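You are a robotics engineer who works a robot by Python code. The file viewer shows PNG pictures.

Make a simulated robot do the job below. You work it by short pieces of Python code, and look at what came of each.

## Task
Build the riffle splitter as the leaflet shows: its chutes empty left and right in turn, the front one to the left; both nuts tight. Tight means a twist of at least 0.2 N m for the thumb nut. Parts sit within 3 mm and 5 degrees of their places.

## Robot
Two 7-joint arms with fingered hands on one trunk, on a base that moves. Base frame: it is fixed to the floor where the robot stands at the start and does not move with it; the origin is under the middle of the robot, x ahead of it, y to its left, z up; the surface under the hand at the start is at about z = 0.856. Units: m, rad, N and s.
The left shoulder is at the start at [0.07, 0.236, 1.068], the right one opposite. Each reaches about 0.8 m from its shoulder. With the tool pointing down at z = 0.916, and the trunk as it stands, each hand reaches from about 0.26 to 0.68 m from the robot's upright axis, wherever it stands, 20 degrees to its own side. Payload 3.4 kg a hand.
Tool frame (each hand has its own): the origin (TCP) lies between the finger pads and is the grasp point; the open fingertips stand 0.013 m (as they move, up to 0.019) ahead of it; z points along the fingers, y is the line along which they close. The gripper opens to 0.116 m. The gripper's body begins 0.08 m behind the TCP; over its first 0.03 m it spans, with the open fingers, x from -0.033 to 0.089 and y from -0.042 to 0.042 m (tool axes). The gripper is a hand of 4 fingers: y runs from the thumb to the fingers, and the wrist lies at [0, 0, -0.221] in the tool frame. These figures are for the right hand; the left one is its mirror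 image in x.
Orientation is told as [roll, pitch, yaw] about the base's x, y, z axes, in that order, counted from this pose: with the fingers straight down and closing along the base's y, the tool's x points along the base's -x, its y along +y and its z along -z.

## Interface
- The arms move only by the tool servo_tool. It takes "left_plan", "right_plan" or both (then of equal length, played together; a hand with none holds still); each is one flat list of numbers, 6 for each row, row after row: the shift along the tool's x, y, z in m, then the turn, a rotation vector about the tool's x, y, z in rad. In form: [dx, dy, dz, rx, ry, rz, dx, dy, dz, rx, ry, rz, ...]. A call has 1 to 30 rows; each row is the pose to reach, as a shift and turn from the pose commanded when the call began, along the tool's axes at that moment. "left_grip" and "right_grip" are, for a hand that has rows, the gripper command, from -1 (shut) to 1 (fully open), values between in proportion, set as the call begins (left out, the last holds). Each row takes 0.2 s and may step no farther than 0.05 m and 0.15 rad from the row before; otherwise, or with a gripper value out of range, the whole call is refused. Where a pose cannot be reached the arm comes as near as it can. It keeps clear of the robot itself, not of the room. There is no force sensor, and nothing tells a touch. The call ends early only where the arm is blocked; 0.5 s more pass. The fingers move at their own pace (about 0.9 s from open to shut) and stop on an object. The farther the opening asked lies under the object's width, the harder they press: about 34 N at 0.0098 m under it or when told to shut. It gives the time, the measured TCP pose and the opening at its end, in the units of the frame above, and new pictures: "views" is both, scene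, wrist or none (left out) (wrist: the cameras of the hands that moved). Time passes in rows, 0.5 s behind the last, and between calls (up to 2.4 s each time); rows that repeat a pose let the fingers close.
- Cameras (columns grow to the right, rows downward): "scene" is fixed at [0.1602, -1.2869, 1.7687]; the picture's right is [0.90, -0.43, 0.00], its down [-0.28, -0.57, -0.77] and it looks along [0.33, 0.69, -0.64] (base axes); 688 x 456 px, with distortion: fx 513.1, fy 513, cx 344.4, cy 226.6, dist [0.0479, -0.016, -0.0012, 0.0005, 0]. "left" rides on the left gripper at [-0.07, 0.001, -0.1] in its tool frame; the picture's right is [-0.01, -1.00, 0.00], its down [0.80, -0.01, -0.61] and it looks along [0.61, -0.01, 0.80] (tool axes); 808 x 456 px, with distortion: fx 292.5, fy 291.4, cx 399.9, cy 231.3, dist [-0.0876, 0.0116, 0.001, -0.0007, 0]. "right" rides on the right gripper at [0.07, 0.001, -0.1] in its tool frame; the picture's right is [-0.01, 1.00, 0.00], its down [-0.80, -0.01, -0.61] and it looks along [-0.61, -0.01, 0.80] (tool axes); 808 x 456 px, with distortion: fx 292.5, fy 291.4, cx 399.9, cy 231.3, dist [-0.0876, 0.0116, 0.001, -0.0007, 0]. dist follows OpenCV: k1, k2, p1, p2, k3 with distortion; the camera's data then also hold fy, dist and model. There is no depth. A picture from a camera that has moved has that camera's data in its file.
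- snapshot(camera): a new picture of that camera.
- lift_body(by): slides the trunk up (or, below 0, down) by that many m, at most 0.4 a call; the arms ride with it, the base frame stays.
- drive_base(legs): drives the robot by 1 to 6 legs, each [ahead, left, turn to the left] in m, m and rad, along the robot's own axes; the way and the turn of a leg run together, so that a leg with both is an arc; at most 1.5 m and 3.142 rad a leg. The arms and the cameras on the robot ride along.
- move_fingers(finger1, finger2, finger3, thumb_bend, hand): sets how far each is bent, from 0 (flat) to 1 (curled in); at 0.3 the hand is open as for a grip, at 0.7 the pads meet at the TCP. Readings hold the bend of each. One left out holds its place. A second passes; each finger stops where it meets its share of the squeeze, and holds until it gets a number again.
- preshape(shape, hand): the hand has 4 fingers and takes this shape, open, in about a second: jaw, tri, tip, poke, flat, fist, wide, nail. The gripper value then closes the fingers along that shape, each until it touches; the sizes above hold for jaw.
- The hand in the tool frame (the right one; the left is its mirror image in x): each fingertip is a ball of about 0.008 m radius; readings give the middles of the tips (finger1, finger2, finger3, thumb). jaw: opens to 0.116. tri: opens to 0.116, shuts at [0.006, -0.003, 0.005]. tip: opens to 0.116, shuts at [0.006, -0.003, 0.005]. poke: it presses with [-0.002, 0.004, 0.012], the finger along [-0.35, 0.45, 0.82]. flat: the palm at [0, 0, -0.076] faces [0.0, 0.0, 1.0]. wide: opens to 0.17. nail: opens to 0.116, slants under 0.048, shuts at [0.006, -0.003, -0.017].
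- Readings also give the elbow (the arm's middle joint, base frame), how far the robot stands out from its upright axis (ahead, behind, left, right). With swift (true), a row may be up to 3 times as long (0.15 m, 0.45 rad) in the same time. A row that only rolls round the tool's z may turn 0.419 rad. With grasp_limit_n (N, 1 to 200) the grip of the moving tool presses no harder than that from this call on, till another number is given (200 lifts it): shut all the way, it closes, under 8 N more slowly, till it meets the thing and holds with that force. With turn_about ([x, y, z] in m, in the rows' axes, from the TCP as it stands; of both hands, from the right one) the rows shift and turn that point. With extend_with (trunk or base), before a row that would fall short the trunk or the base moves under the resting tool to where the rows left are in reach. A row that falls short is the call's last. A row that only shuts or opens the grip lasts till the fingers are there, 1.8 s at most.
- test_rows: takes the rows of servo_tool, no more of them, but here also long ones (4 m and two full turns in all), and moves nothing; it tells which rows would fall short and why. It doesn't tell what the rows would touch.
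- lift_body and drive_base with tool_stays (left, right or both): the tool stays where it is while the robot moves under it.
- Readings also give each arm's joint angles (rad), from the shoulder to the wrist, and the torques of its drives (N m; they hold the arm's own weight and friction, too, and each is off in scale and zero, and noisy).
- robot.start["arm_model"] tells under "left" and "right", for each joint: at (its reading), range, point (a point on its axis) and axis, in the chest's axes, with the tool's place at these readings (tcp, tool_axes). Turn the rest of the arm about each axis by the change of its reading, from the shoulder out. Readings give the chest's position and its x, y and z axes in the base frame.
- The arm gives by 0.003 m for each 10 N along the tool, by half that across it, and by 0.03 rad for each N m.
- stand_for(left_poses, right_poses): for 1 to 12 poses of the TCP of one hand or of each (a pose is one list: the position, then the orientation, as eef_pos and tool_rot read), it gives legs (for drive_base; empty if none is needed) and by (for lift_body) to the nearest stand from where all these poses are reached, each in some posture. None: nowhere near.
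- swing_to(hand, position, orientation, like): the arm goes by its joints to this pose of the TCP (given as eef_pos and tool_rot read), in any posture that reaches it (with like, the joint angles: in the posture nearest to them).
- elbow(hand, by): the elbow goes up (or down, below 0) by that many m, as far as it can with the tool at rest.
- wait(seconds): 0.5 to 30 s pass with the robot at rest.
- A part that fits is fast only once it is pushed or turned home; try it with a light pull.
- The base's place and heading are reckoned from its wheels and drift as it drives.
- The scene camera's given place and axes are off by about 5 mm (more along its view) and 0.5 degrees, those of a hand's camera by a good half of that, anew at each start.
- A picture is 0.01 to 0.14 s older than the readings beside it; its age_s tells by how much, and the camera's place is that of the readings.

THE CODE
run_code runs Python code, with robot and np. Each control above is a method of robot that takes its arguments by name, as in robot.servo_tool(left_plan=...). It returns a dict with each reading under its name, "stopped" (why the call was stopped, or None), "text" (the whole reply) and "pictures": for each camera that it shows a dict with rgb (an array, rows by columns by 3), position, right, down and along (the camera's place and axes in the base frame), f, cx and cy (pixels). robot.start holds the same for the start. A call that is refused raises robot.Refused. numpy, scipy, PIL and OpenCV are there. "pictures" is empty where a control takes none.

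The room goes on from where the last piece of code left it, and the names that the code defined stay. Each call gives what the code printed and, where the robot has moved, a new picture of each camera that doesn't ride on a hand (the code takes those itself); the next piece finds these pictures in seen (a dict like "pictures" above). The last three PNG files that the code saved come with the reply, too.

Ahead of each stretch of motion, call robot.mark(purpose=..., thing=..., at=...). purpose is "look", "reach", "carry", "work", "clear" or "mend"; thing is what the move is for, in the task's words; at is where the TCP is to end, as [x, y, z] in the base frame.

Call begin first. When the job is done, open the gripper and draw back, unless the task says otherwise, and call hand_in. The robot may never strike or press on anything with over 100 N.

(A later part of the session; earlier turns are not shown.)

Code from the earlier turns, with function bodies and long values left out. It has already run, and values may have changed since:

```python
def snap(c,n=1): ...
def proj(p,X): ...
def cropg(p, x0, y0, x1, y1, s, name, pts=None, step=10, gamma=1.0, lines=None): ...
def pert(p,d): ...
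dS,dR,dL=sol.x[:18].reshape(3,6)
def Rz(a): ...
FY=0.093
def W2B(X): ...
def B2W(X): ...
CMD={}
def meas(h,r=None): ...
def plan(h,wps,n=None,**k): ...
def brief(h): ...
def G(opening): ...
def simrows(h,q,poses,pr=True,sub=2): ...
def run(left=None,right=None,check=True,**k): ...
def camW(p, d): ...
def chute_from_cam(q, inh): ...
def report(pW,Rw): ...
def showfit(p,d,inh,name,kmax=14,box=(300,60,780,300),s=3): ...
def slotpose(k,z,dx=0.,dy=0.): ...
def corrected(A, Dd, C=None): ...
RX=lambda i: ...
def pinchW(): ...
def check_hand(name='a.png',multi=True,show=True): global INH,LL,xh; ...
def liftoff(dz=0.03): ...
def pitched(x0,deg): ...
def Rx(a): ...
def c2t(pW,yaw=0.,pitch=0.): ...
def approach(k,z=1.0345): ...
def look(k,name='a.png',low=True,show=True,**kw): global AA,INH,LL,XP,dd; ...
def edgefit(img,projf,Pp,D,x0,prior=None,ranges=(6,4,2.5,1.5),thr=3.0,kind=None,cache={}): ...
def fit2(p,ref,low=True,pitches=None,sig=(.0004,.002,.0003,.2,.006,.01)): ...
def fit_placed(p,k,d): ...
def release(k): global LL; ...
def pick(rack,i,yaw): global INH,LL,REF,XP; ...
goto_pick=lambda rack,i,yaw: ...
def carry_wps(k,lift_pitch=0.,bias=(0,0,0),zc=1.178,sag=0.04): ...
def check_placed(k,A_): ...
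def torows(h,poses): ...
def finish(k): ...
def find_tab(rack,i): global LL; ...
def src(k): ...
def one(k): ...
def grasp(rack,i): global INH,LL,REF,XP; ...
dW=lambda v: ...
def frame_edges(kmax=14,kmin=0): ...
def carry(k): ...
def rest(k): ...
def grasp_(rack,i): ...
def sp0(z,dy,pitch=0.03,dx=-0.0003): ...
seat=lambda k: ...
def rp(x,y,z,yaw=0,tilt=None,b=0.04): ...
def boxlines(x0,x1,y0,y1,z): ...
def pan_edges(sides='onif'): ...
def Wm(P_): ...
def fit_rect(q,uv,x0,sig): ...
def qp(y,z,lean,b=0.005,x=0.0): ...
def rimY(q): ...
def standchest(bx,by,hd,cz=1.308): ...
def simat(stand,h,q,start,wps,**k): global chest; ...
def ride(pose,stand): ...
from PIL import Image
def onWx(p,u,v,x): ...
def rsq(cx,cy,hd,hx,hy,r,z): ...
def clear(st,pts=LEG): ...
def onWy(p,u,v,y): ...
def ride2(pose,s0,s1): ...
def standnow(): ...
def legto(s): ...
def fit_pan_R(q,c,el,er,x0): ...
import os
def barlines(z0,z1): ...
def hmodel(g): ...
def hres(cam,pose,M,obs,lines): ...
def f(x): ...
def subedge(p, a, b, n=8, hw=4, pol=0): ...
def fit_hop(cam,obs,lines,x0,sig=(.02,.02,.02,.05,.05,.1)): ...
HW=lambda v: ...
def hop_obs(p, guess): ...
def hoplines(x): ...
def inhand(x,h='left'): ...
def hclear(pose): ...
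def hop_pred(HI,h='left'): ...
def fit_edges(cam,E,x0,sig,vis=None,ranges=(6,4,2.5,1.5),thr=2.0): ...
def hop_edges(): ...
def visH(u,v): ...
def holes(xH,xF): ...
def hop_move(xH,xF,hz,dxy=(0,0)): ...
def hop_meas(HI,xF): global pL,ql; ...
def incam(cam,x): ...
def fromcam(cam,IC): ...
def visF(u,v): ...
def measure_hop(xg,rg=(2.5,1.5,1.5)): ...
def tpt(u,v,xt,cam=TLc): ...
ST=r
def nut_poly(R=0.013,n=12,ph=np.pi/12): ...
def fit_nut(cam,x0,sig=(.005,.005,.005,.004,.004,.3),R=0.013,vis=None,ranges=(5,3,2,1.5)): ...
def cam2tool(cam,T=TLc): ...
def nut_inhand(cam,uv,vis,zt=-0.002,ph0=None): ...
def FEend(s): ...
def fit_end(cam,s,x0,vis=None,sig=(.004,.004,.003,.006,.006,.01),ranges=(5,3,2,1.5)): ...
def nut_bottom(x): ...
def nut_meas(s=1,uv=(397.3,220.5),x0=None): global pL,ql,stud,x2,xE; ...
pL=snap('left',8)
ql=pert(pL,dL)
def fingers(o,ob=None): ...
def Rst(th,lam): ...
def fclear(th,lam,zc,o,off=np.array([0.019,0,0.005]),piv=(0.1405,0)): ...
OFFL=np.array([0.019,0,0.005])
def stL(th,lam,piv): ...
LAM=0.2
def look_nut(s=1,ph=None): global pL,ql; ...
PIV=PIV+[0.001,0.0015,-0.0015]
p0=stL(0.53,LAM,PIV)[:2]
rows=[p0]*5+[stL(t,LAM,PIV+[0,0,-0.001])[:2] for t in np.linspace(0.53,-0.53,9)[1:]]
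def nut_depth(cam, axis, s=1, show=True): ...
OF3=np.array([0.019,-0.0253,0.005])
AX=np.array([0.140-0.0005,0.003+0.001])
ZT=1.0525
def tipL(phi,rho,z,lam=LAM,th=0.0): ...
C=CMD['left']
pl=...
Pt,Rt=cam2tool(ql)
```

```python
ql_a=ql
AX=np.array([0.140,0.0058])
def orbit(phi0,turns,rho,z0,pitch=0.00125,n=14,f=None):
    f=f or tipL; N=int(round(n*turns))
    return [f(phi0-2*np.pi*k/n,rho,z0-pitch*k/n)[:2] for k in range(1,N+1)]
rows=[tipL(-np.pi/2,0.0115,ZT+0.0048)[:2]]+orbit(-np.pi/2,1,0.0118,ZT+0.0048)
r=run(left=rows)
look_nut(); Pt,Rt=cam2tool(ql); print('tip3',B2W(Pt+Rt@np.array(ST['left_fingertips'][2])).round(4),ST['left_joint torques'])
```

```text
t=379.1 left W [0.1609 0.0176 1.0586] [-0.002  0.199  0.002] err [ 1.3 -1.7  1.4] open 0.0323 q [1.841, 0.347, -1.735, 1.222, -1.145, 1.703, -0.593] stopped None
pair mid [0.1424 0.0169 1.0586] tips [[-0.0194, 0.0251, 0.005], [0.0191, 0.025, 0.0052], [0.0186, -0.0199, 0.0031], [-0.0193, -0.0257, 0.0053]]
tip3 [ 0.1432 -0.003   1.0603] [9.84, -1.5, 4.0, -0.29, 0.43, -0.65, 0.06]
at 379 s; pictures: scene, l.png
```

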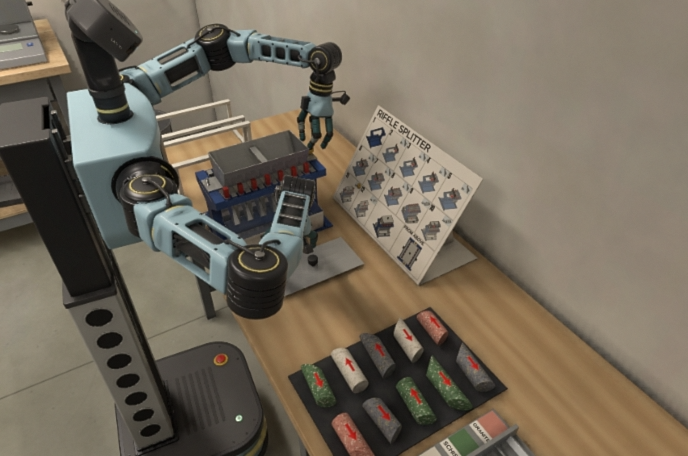

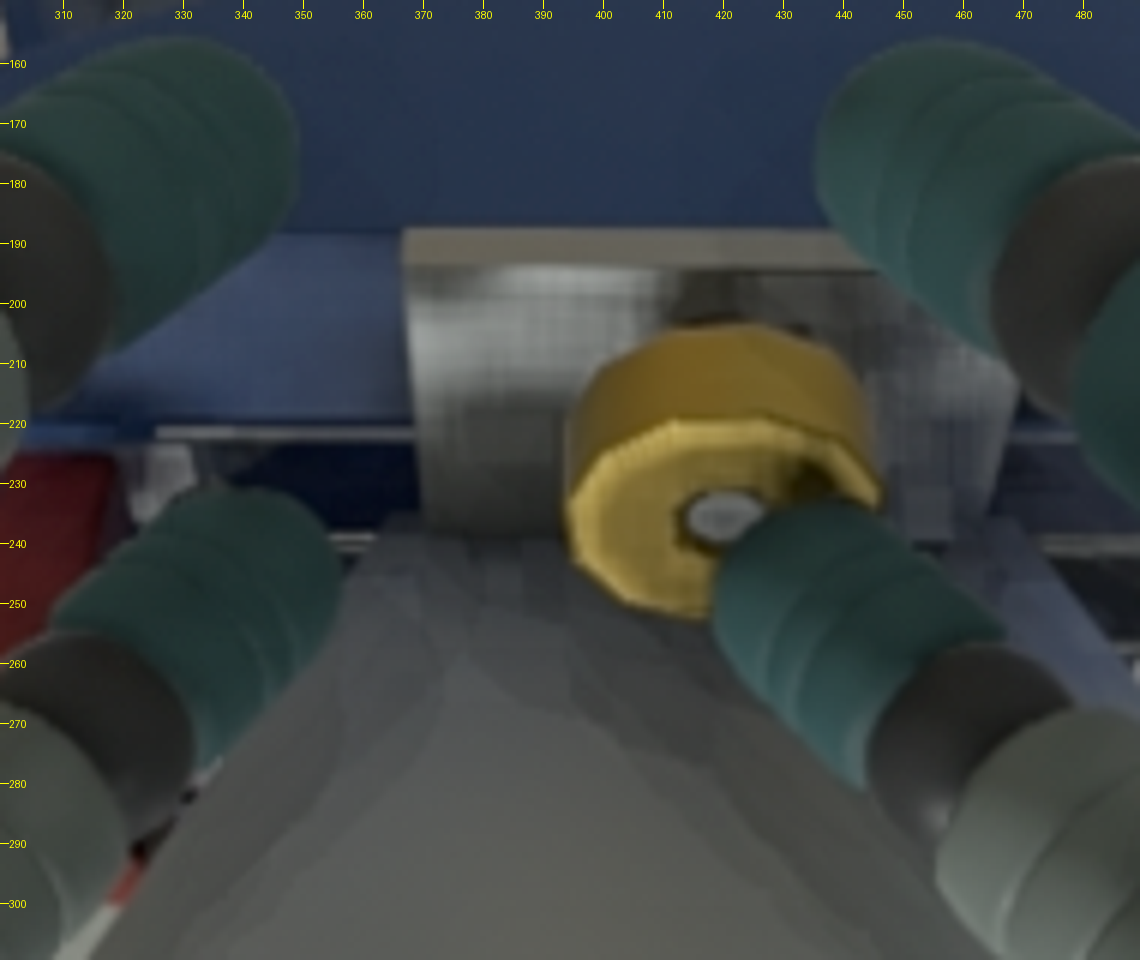

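```python
ql_b=ql
p=snap('scene',12); ps=pert(p,dS)
cropg(ps,295,130,335,175,24,'c.png',step=5,gamma=0.8)
im=Image.new('RGB',(1600,800))
cropg(ql_a,380,180,460,260,10,'/tmp/t1.png',gamma=0.7); im.paste(Image.open('/tmp/t1.png'),(0,0))
cropg(ql_b,385,181,465,261,10,'/tmp/t1.png',gamma=0.7); im.paste(Image.open('/tmp/t1.png'),(800,0)); os.remove('/tmp/t1.png'); im.save('l3.png')
```

```text
at 379 s; pictures: c.png, l3.png
```

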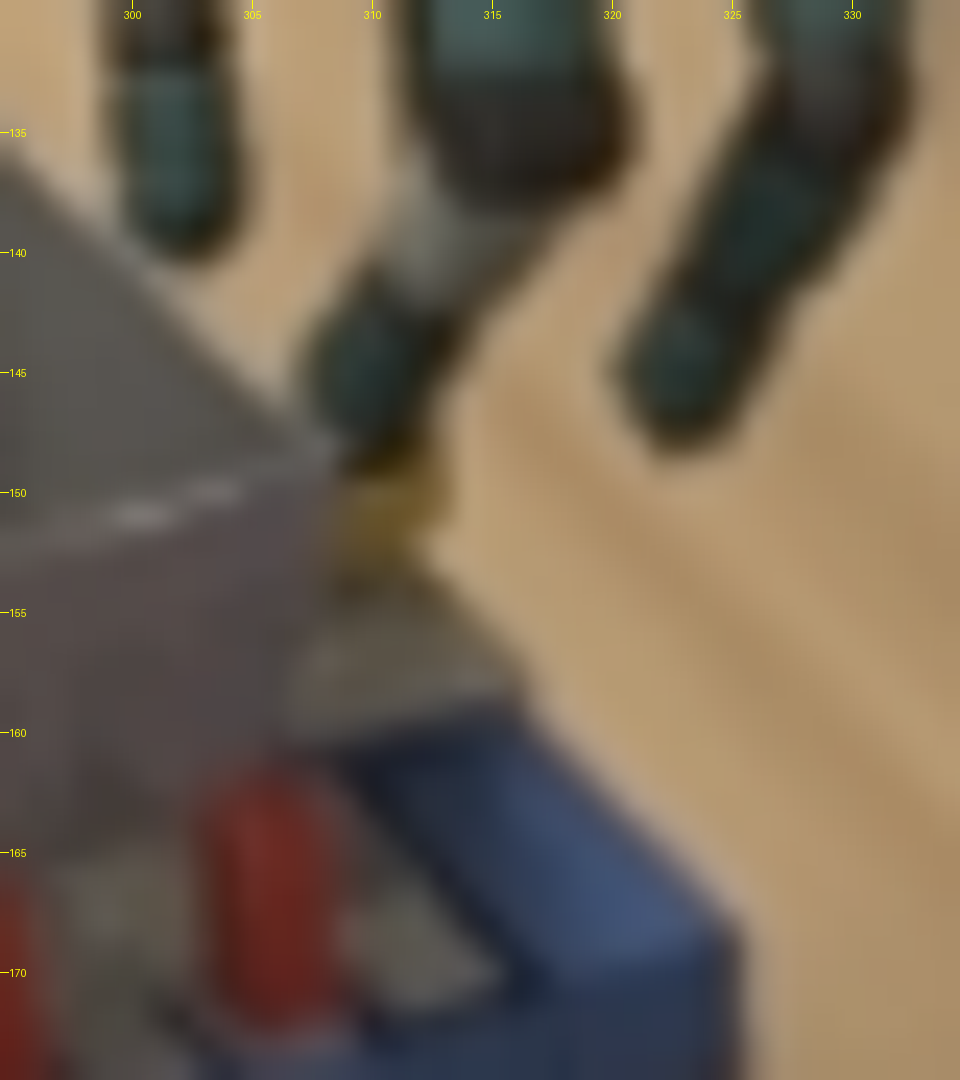

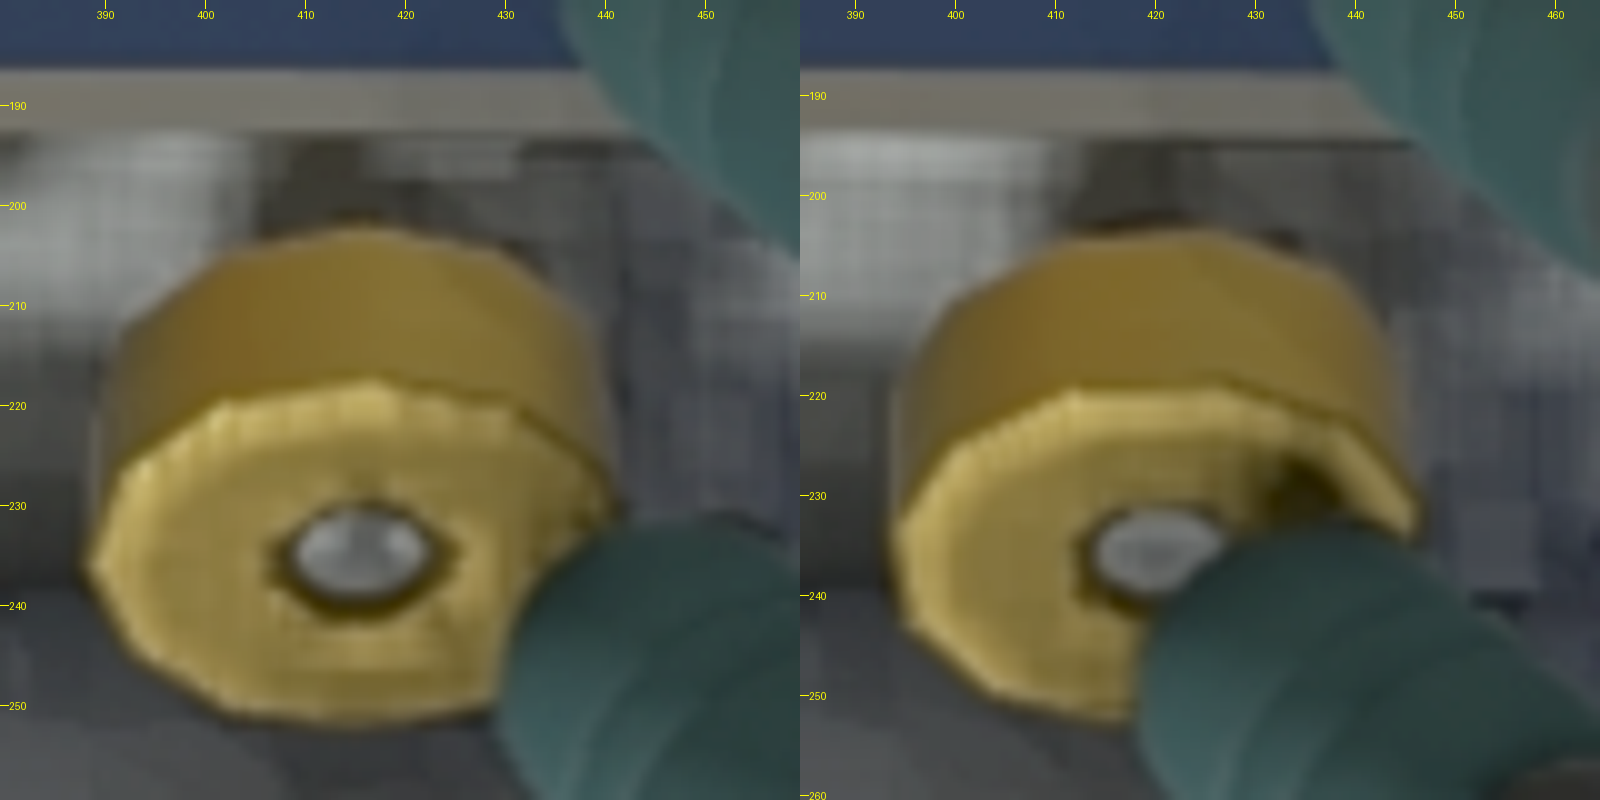

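```python
OFS=np.array([0.019,0,0.0035])
def pairL(phi,z,a=0.0108,b=0.0145,lam=LAM):
    R=Rz(FY)@Rst(0,lam); return (W2B([AX[0]+a*np.cos(phi),AX[1]+b*np.sin(phi),z])-R@OFS,R,0.004)
AX=np.array([0.1395,0.0053])
up=pairL(np.pi/2,ZT+0.0125)[:2]
r=run(left=[up]*4+[pairL(np.pi/2,ZT+0.008)[:2],pairL(np.pi/2,ZT+0.004)[:2]],left_grip=-1)
look_nut(); print(ST['left_joint torques'])
```

```text
t=381.1 left W [0.1602 0.0148 1.0596] [-0.001  0.201  0.003] err [ 1.3 -5.   3.4] open 0.0002 q [1.84, 0.349, -1.733, 1.23, -1.143, 1.7, -0.585] stopped None
pair mid [0.1391 0.0143 1.0581] tips [[-0.0187, 0.0074, 0.0049], [0.019, 0.0041, 0.0027], [0.0197, -0.0062, 0.0037], [-0.0192, -0.0034, 0.0034]]
[10.01, 1.5, 1.82, -0.75, -0.75, 0.86, -0.04]
at 381 s; pictures: scene, l.png
```

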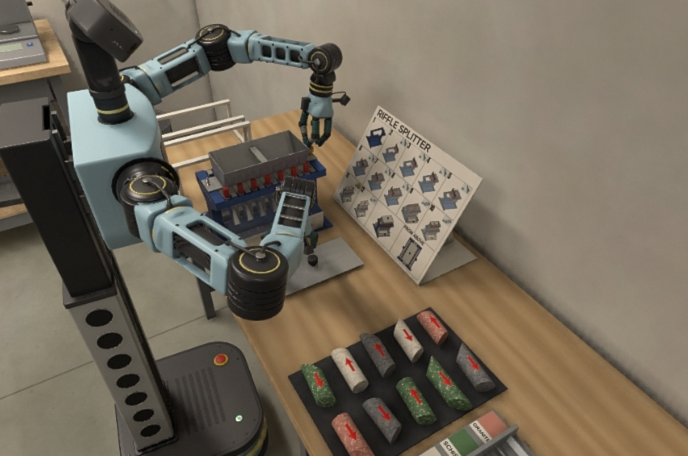

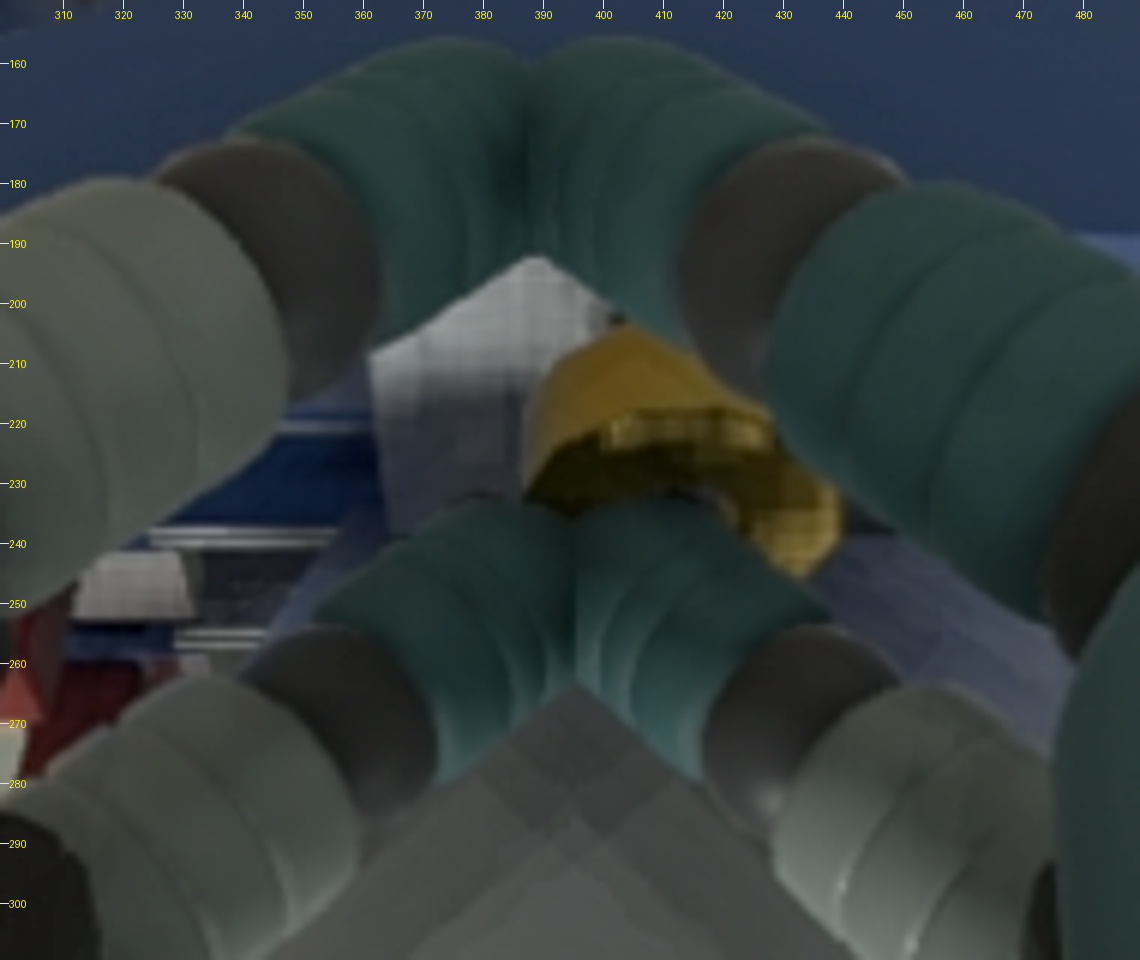

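```python
look_nut()
ps_=snap('scene',2); Image.fromarray(ps_['rgb']).resize((1376,912),Image.BICUBIC).save('s.png')
Image.fromarray(pL['rgb']).resize((1616,912),Image.BICUBIC).save('lf.png')
print(ST['left_joint torques'],ST['left_bend'],ST['left_opening'])
brief('left')
```

```text
pair mid [0.1391 0.0143 1.0581] tips [[-0.0187, 0.0074, 0.0049], [0.019, 0.0041, 0.0027], [0.0197, -0.0062, 0.0037], [-0.0192, -0.0034, 0.0034]]
[10.01, 1.5, 1.82, -0.75, -0.75, 0.86, -0.04] [0.71, 0.72, 0.71, 0.7] 0.0002
t=381.1 left W [0.1602 0.0148 1.0596] [-0.001  0.201  0.003] err [ 1.3 -5.   3.4] open 0.0002 q [1.84, 0.349, -1.733, 1.23, -1.143, 1.7, -0.585] stopped None
at 381 s; pictures: l.png, s.png, lf.png
```

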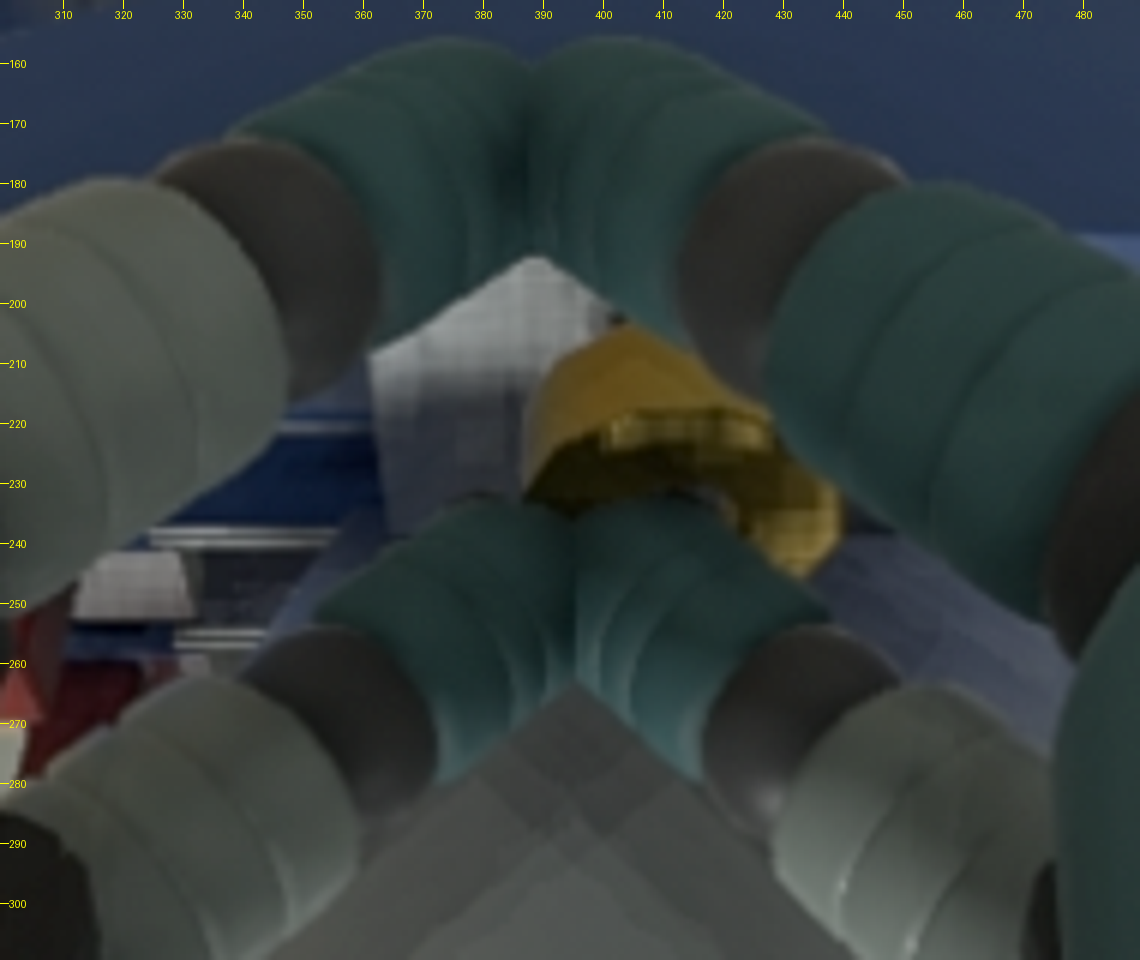

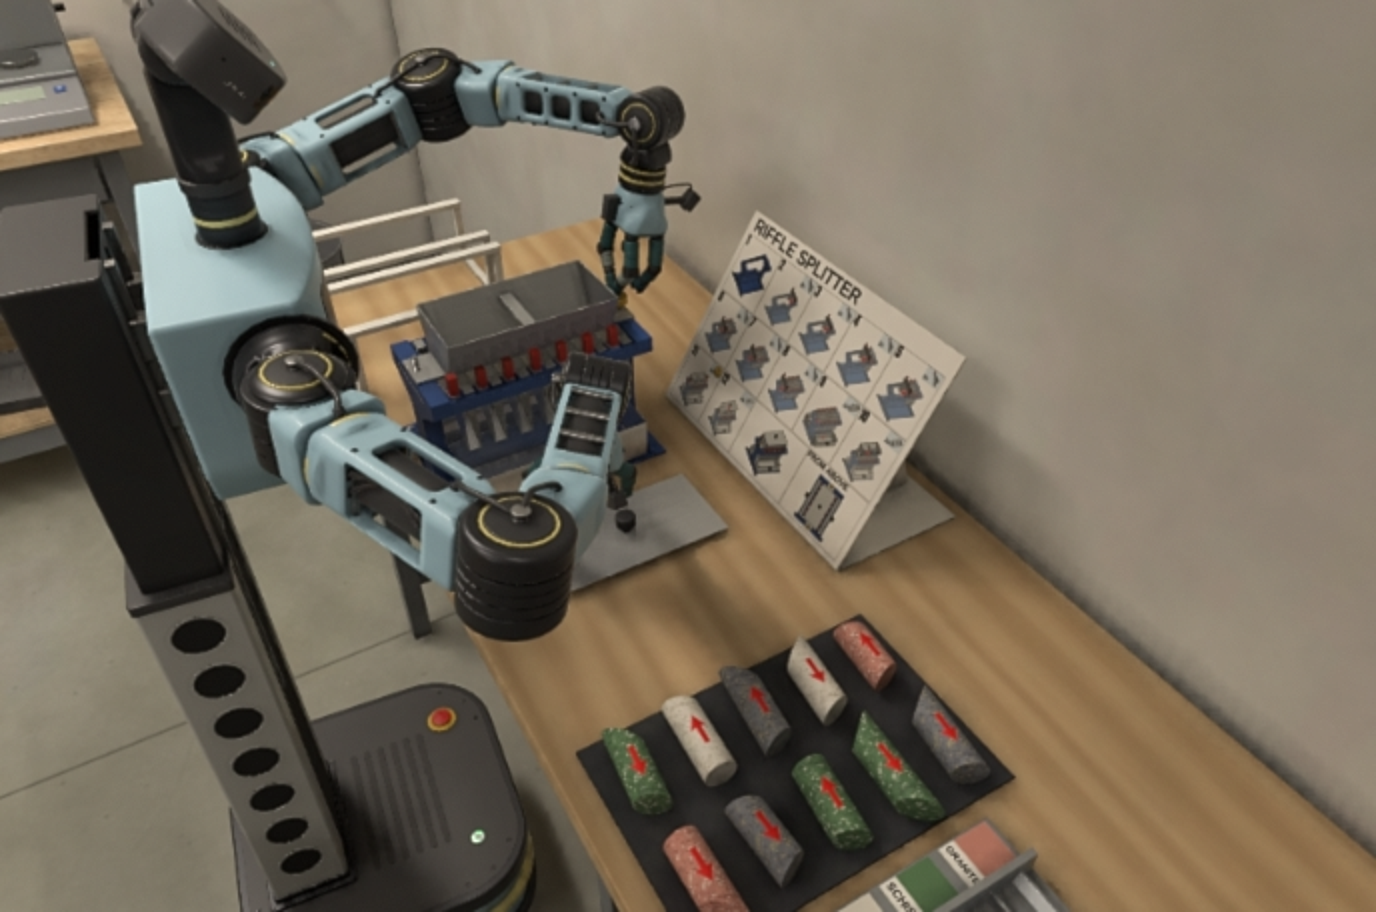

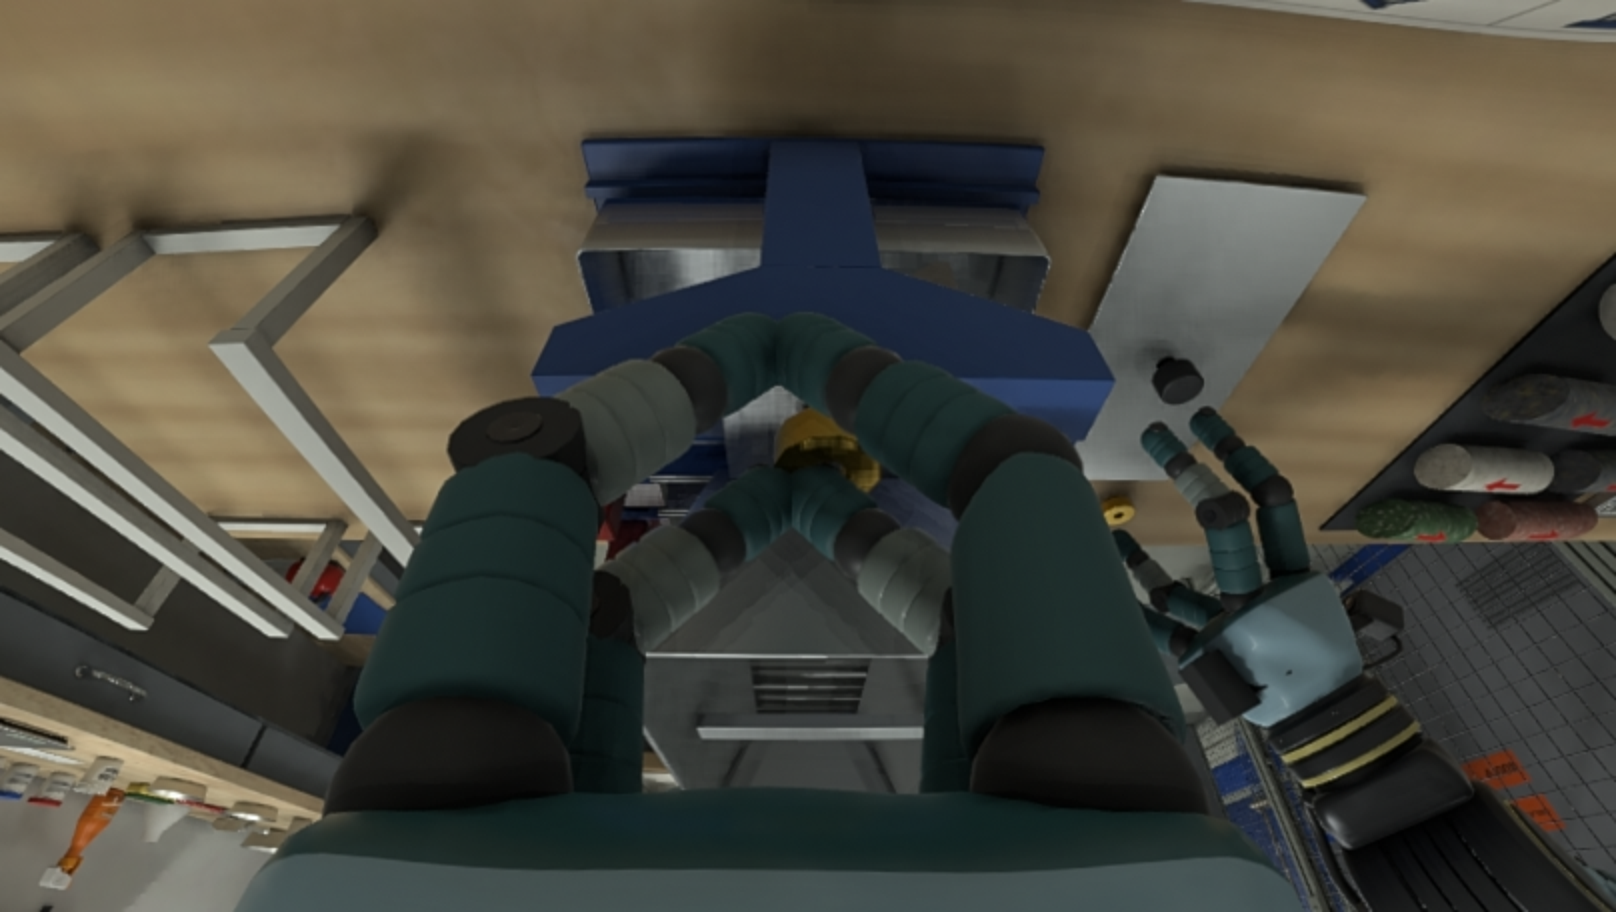

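```python
ql_c=ql
robot.mark(purpose='work',thing='thumb nut',at=[float(v) for v in CMD['left'][0]])
N=14
ps=[pairL(np.pi/2-2*np.pi*k/N,ZT+0.004-0.001*k/N)[:2] for k in range(1,N+1)]
run(left=ps)
look_nut(); print(ST['left_joint torques'])
ql_d=ql
```

```text
t=384.5 left W [0.1601 0.0193 1.0541] [0.003 0.196 0.004] err [ 1.3 -0.5 -1.1] open 0.0002 q [1.84, 0.356, -1.749, 1.244, -1.147, 1.686, -0.585] stopped None
pair mid [0.1416 0.0185 1.0542] tips [[-0.0188, 0.0077, 0.0055], [0.0183, 0.0108, 0.0061], [0.0192, 0.0023, -0.0016], [-0.0197, -0.0021, 0.0041]]
[13.92, -0.17, 5.42, -1.46, 0.08, 0.03, 0.03]
at 384 s; pictures: scene, l.png
```

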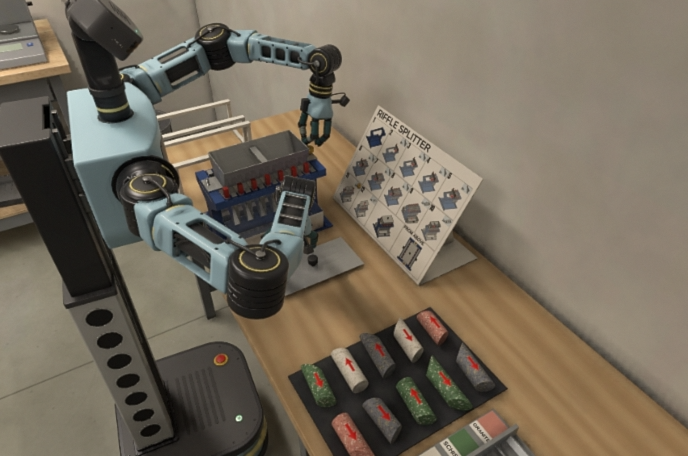

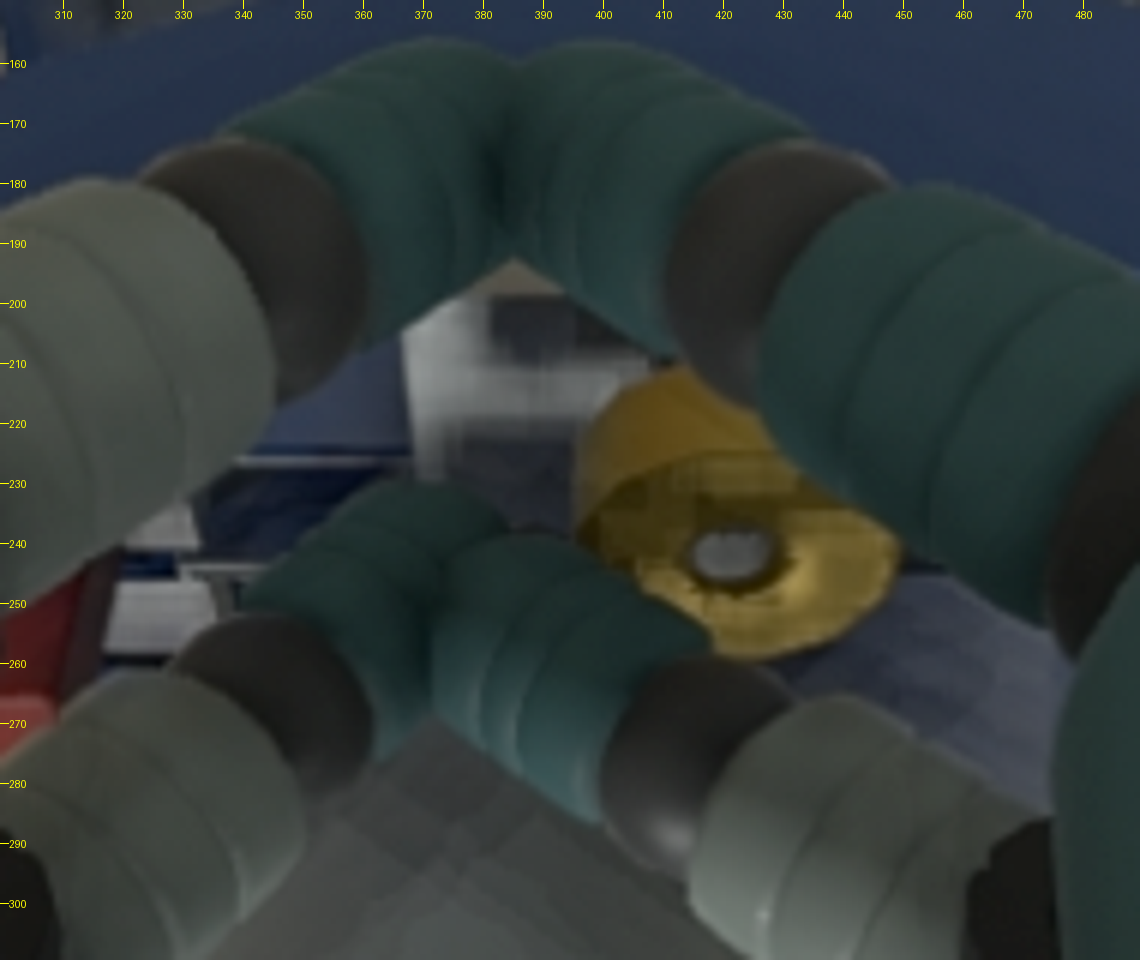

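```python
def tile(cams,centre,half=32,s=9,name='t.png',gamma=0.8):
    ims=[]
    for c in cams:
        u,v=proj(c,[W2B(centre)])[0]; u=int(round(u)); v=int(round(v))
        a=c['avg'] if 'avg' in c else c['rgb']
        a=(255*(np.clip(a,0,255)/255.)**gamma).astype(np.uint8)
        im=Image.fromarray(a).crop((u-half,v-half,u+half,v+half)).resize((2*half*s,2*half*s),Image.BICUBIC)
        ims.append(np.array(im)); print(u,v)
    Image.fromarray(np.hstack(ims)).save(name)
tile([ql_a,ql_b,ql_d],[0.140,0.003,1.048],s=8)
for c in (ql_a,ql_b,ql_d): print(B2W(c['position']).round(4), c['along'])
```

```text
417 227
421 231
425 237
[0.2492 0.013  1.1462] [-0.7494 -0.0797 -0.6573]
[0.2516 0.0155 1.146 ] [-0.7472 -0.0815 -0.6596]
[0.2508 0.0165 1.1417] [-0.7474 -0.0765 -0.66  ]
at 384 s; pictures: t.png
```

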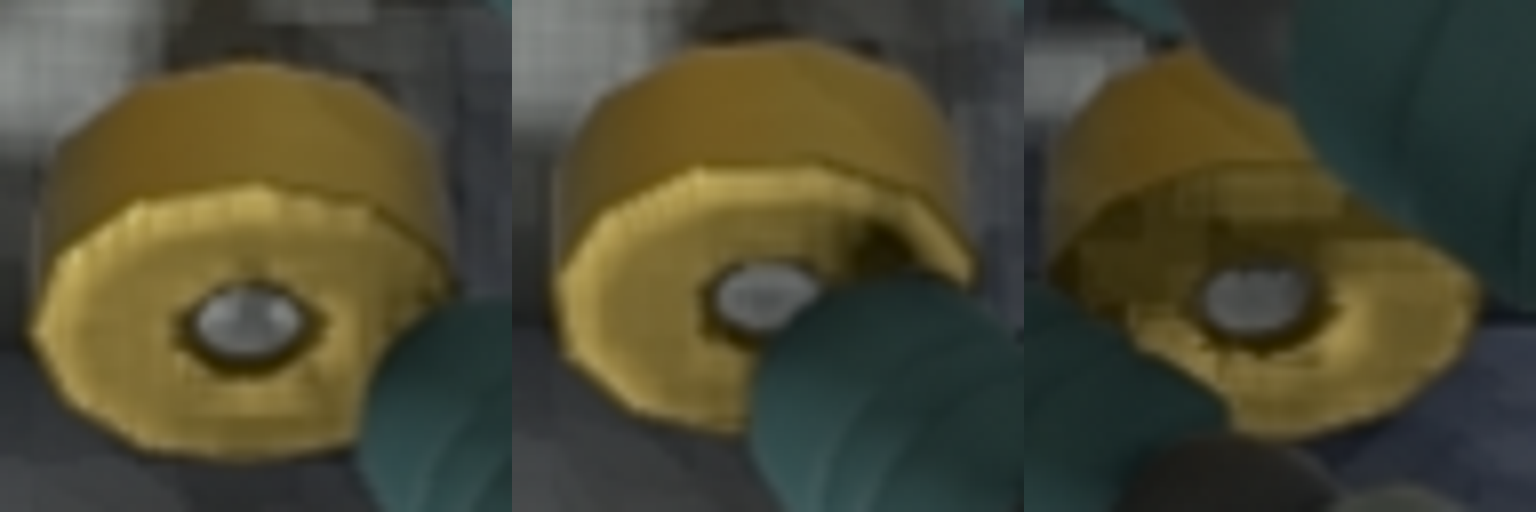

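```python
TH=0.55
def arc(t0,t1,piv,lam=LAM,f=None,n=8):
    f=f or stL
    return [f(t0+(t1-t0)*k/n,lam,piv)[:2] for k in range(1,n+1)]
robot.mark(purpose='reach',thing='thumb nut',at=[float(v) for v in stL(TH,LAM,PIV)[0]])
up=(CMD['left'][0]+[0,0,0.009],CMD['left'][1],0.004)
ps=plan('left',[up,(*stL(0.25,LAM,PIV+[0,0,0.013])[:2],0.006),stL(TH,LAM,PIV)],v=0.02)
print(len(ps))
run(left=ps,left_grip=G(0.035))
look_nut(); print(ST['left_joint torques'])
```

```text
5
t=386.1 left W [0.1594 0.0151 1.048 ] [-0.002  0.198  0.555] err [ 3.7 -1.7 -0.6] open 0.0332 q [1.848, 0.442, -1.766, 1.353, -1.115, 1.555, -0.028] stopped None
pair mid [0.1428 0.0026 1.047 ] tips [[-0.0195, 0.0257, 0.005], [0.0185, 0.0264, 0.005], [0.0187, -0.0253, 0.0043], [-0.0192, -0.0254, 0.0058]]
[13.3, 0.44, 5.64, -1.26, 0.17, -0.08, 0.05]
at 386 s; pictures: scene, l.png
```

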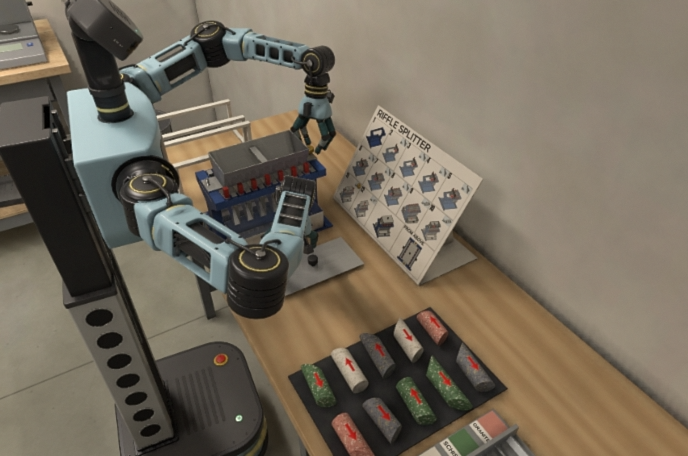

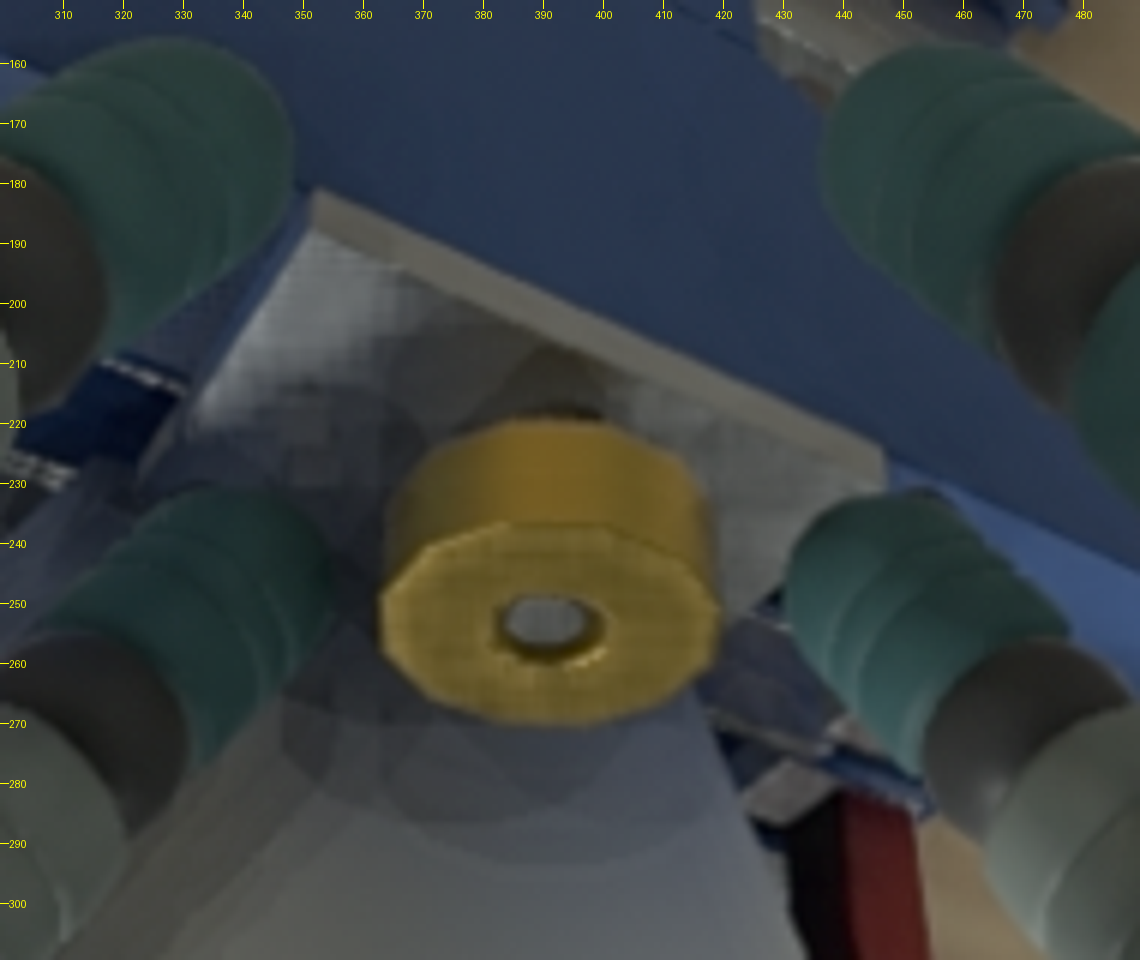

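```python
ql_e=ql
Image.fromarray(pL['rgb']).resize((1616,912),Image.BICUBIC).save('lf.png')
```

```text
at 386 s; pictures: lf.png
```

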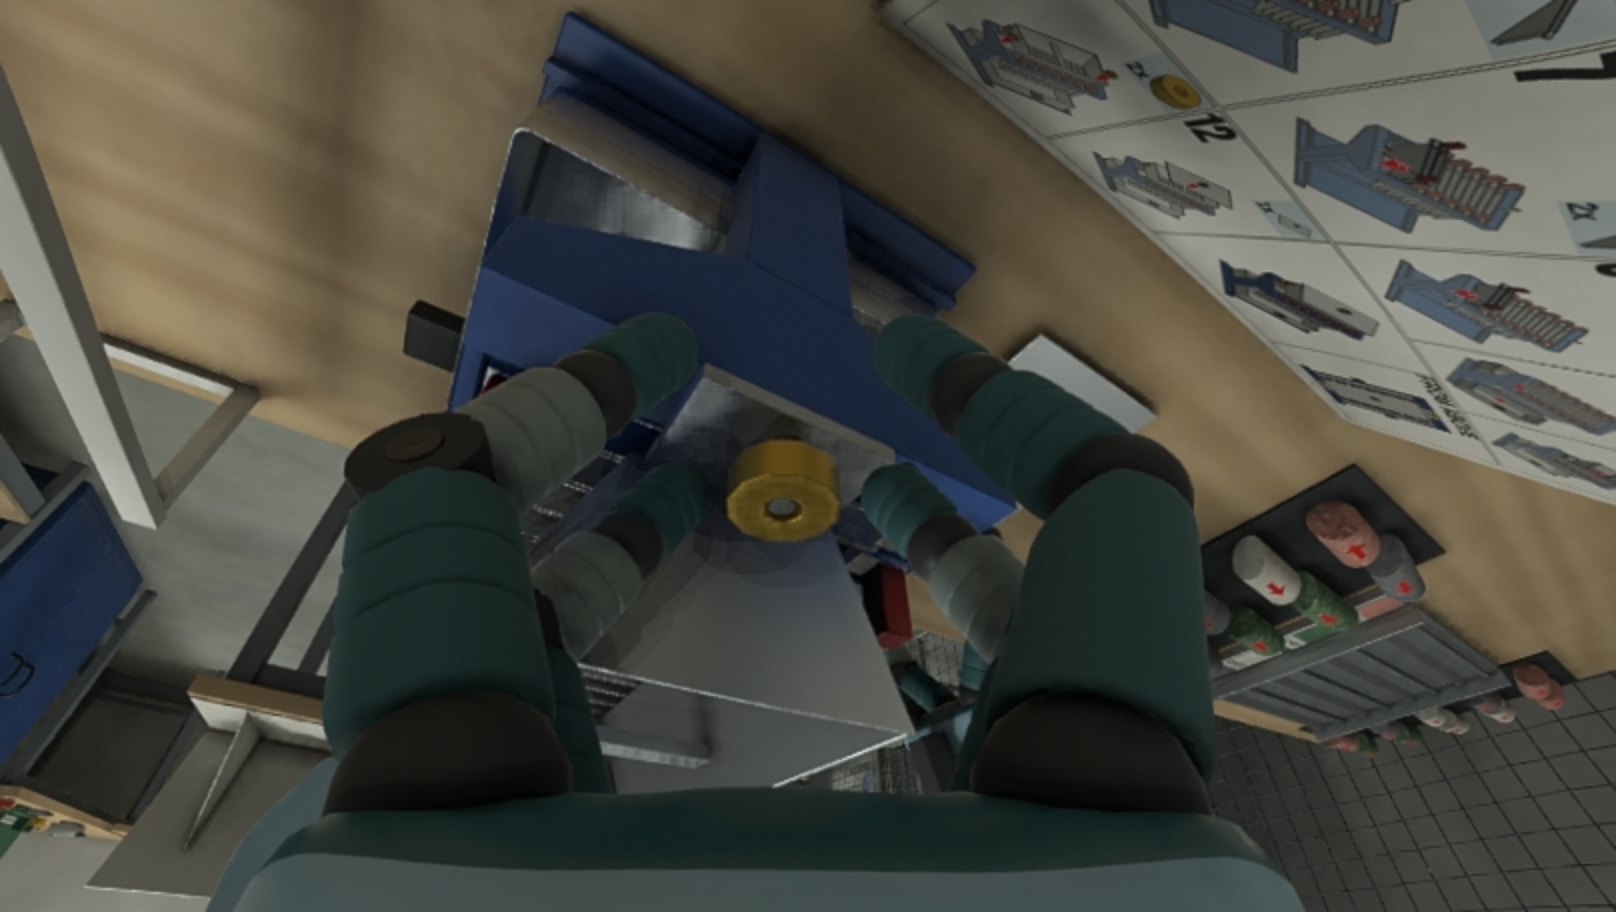

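```python
print({k:round(v,4) for k,v in fclear(0.55,0.2,1.047,0.034).items()})
LOG=[]
def stroke(piv,gc=0.018,go=0.034,wait=1,back=True,t0=TH,t1=-TH,dz=0.0002):
    ta=ST['time']
    ps=[stL(t0,LAM,piv)[:2]]*wait if wait else []
    ps=[CMD['left']]*wait+arc(t0,t1,piv-[0,0,dz/2])
    run(left=ps,left_grip=G(gc),quiet=True)
    Pt,Rt=meas('left'); a=(round(ST['time']-ta,1),ST['left_opening'],B2W(Pt+Rt@OFFL).round(4),ST['left_joint torques'][-1],ST['left_joint angles'][-1],np.array(ST['left_fingertips'])[1:3].round(4).tolist())
    print('turned',a); LOG.append(a)
    if back:
        ta=ST['time']
        run(left=[CMD['left']]*wait+arc(t1,t0,piv-[0,0,dz]),left_grip=G(go),quiet=True)
        Pt,Rt=meas('left'); print('back',round(ST['time']-ta,1),ST['left_opening'],B2W(Pt+Rt@OFFL).round(4))
robot.mark(purpose='work',thing='thumb nut',at=[float(v) for v in stL(-TH,LAM,PIV)[0]])
PIV=np.array([0.1385,0.0062,1.0475])
stroke(PIV,wait=2,back=False)
look_nut()
```

```text
{'wall': np.float64(0.003), 'block': np.float64(0.0072), 'ear': np.float64(0.007), 'tabL': np.float64(0.0228)}
turned (3.0, 0.0178, array([0.1404, 0.0049, 1.0467]), 0.04, -1.087, [[0.0187, 0.0177, 0.005], [0.0188, -0.0178, 0.0051]])
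pair mid [0.1406 0.0035 1.046 ] tips [[-0.0185, 0.0172, 0.0053], [0.0187, 0.0177, 0.005], [0.0188, -0.0178, 0.0051], [-0.0189, -0.0175, 0.0049]]
at 389 s; pictures: scene, l.png
```

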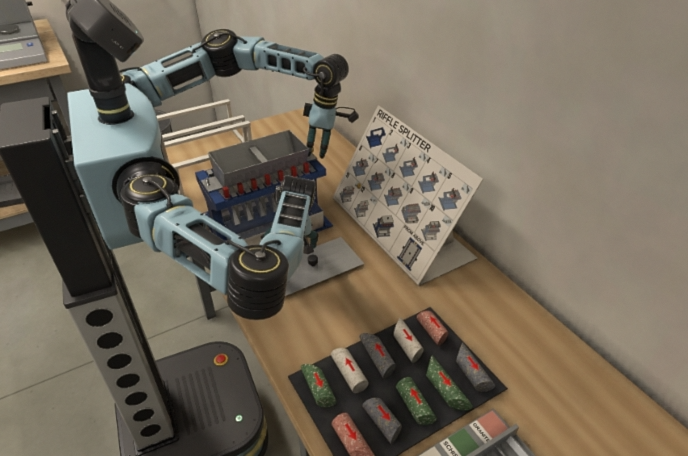

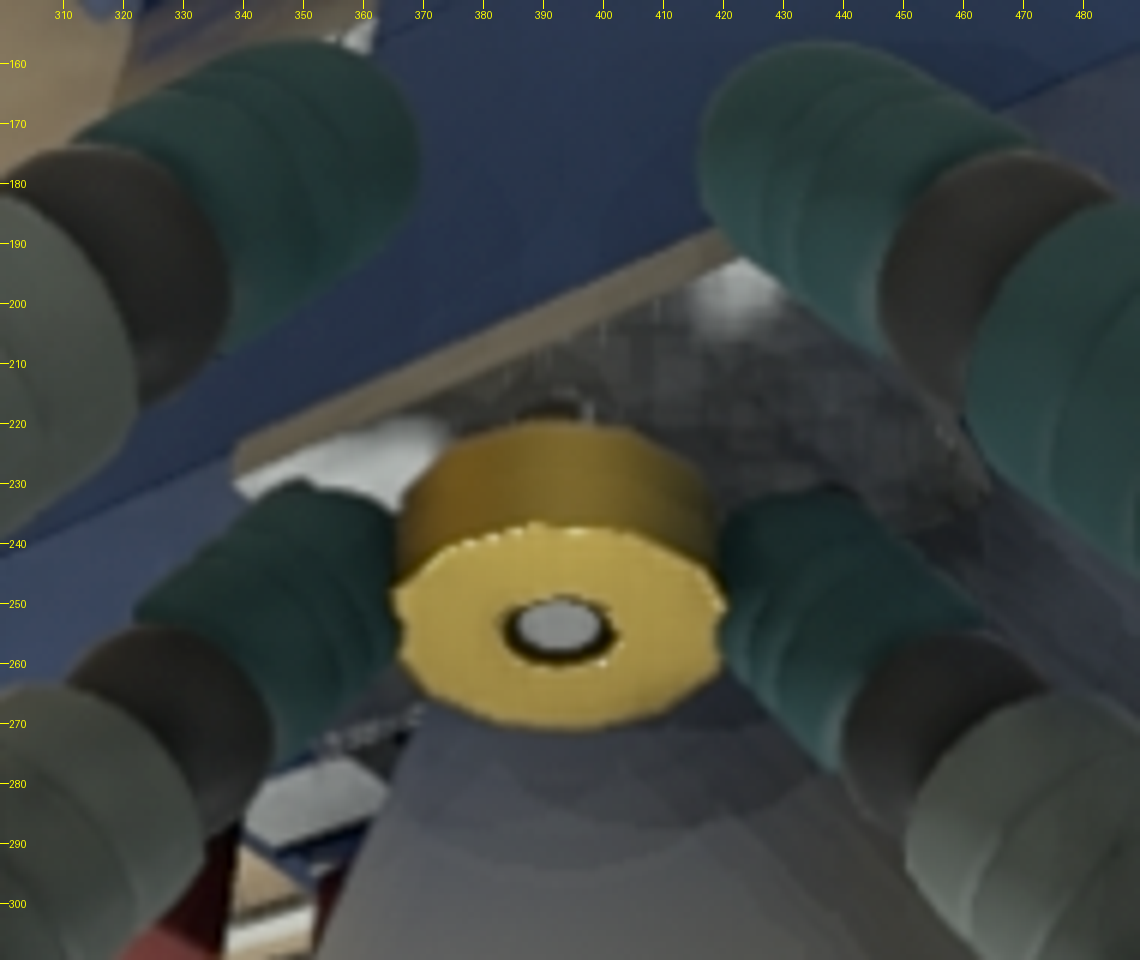

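```python
def back(piv,go=0.034,wait=1,t0=TH,t1=-TH):
    ta=ST['time']
    run(left=[CMD['left']]*wait+arc(t1,t0,piv),left_grip=G(go),quiet=True)
    Pt,Rt=meas('left'); print('back',round(ST['time']-ta,1),ST['left_opening'],B2W(Pt+Rt@OFFL).round(4))
for i in range(5):
    back(PIV)
    if i==4: look_nut(); ql_f=ql
    PIV=PIV-[0,0,0.0002]
    stroke(PIV,wait=1,back=False)
look_nut(); ql_g=ql
tile([ql_e,ql_f],[0.140,0.003,1.045],half=40,s=9)
```

```text
back 2.8 0.0332 [0.1404 0.0043 1.0465]
turned (3.0, 0.0176, array([0.1412, 0.0055, 1.0458]), 0.0, -1.08, [[0.0191, 0.019, 0.0052], [0.0193, -0.019, 0.0059]])
back 2.8 0.0343 [0.1401 0.0033 1.0458]
turned (3.1, 0.0179, array([0.1396, 0.006 , 1.0442]), -0.02, -1.08, [[0.0189, 0.0188, 0.0046], [0.0188, -0.0179, 0.0047]])
back 2.8 0.0331 [0.1396 0.0044 1.0457]
turned (3.0, 0.0187, array([0.1408, 0.0058, 1.0459]), -0.05, -1.08, [[0.0188, 0.0192, 0.0052], [0.0191, -0.0183, 0.0052]])
back 2.8 0.0343 [0.141  0.0032 1.045 ]
turned (3.2, 0.019, array([0.1395, 0.0046, 1.0449]), 0.08, -1.082, [[0.0193, 0.0189, 0.0059], [0.0188, -0.0189, 0.0046]])
back 2.8 0.0349 [0.1404 0.0045 1.0464]
pair mid [0.1392 0.0026 1.0475] tips [[-0.0189, 0.0251, 0.0042], [0.0201, 0.0255, 0.0052], [0.0194, -0.0252, 0.0043], [-0.0195, -0.0246, 0.0032]]
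turned (3.3, 0.0178, array([0.139 , 0.0046, 1.0446]), -0.01, -1.082, [[0.0195, 0.0186, 0.0048], [0.0185, -0.019, 0.0054]])
pair mid [0.1403 0.0029 1.0441] tips [[-0.0187, 0.0169, 0.0036], [0.0195, 0.0186, 0.0048], [0.0185, -0.019, 0.0054], [-0.0189, -0.0178, 0.0056]]
390 244
394 239
at 419 s; pictures: scene, l.png, t.png
```

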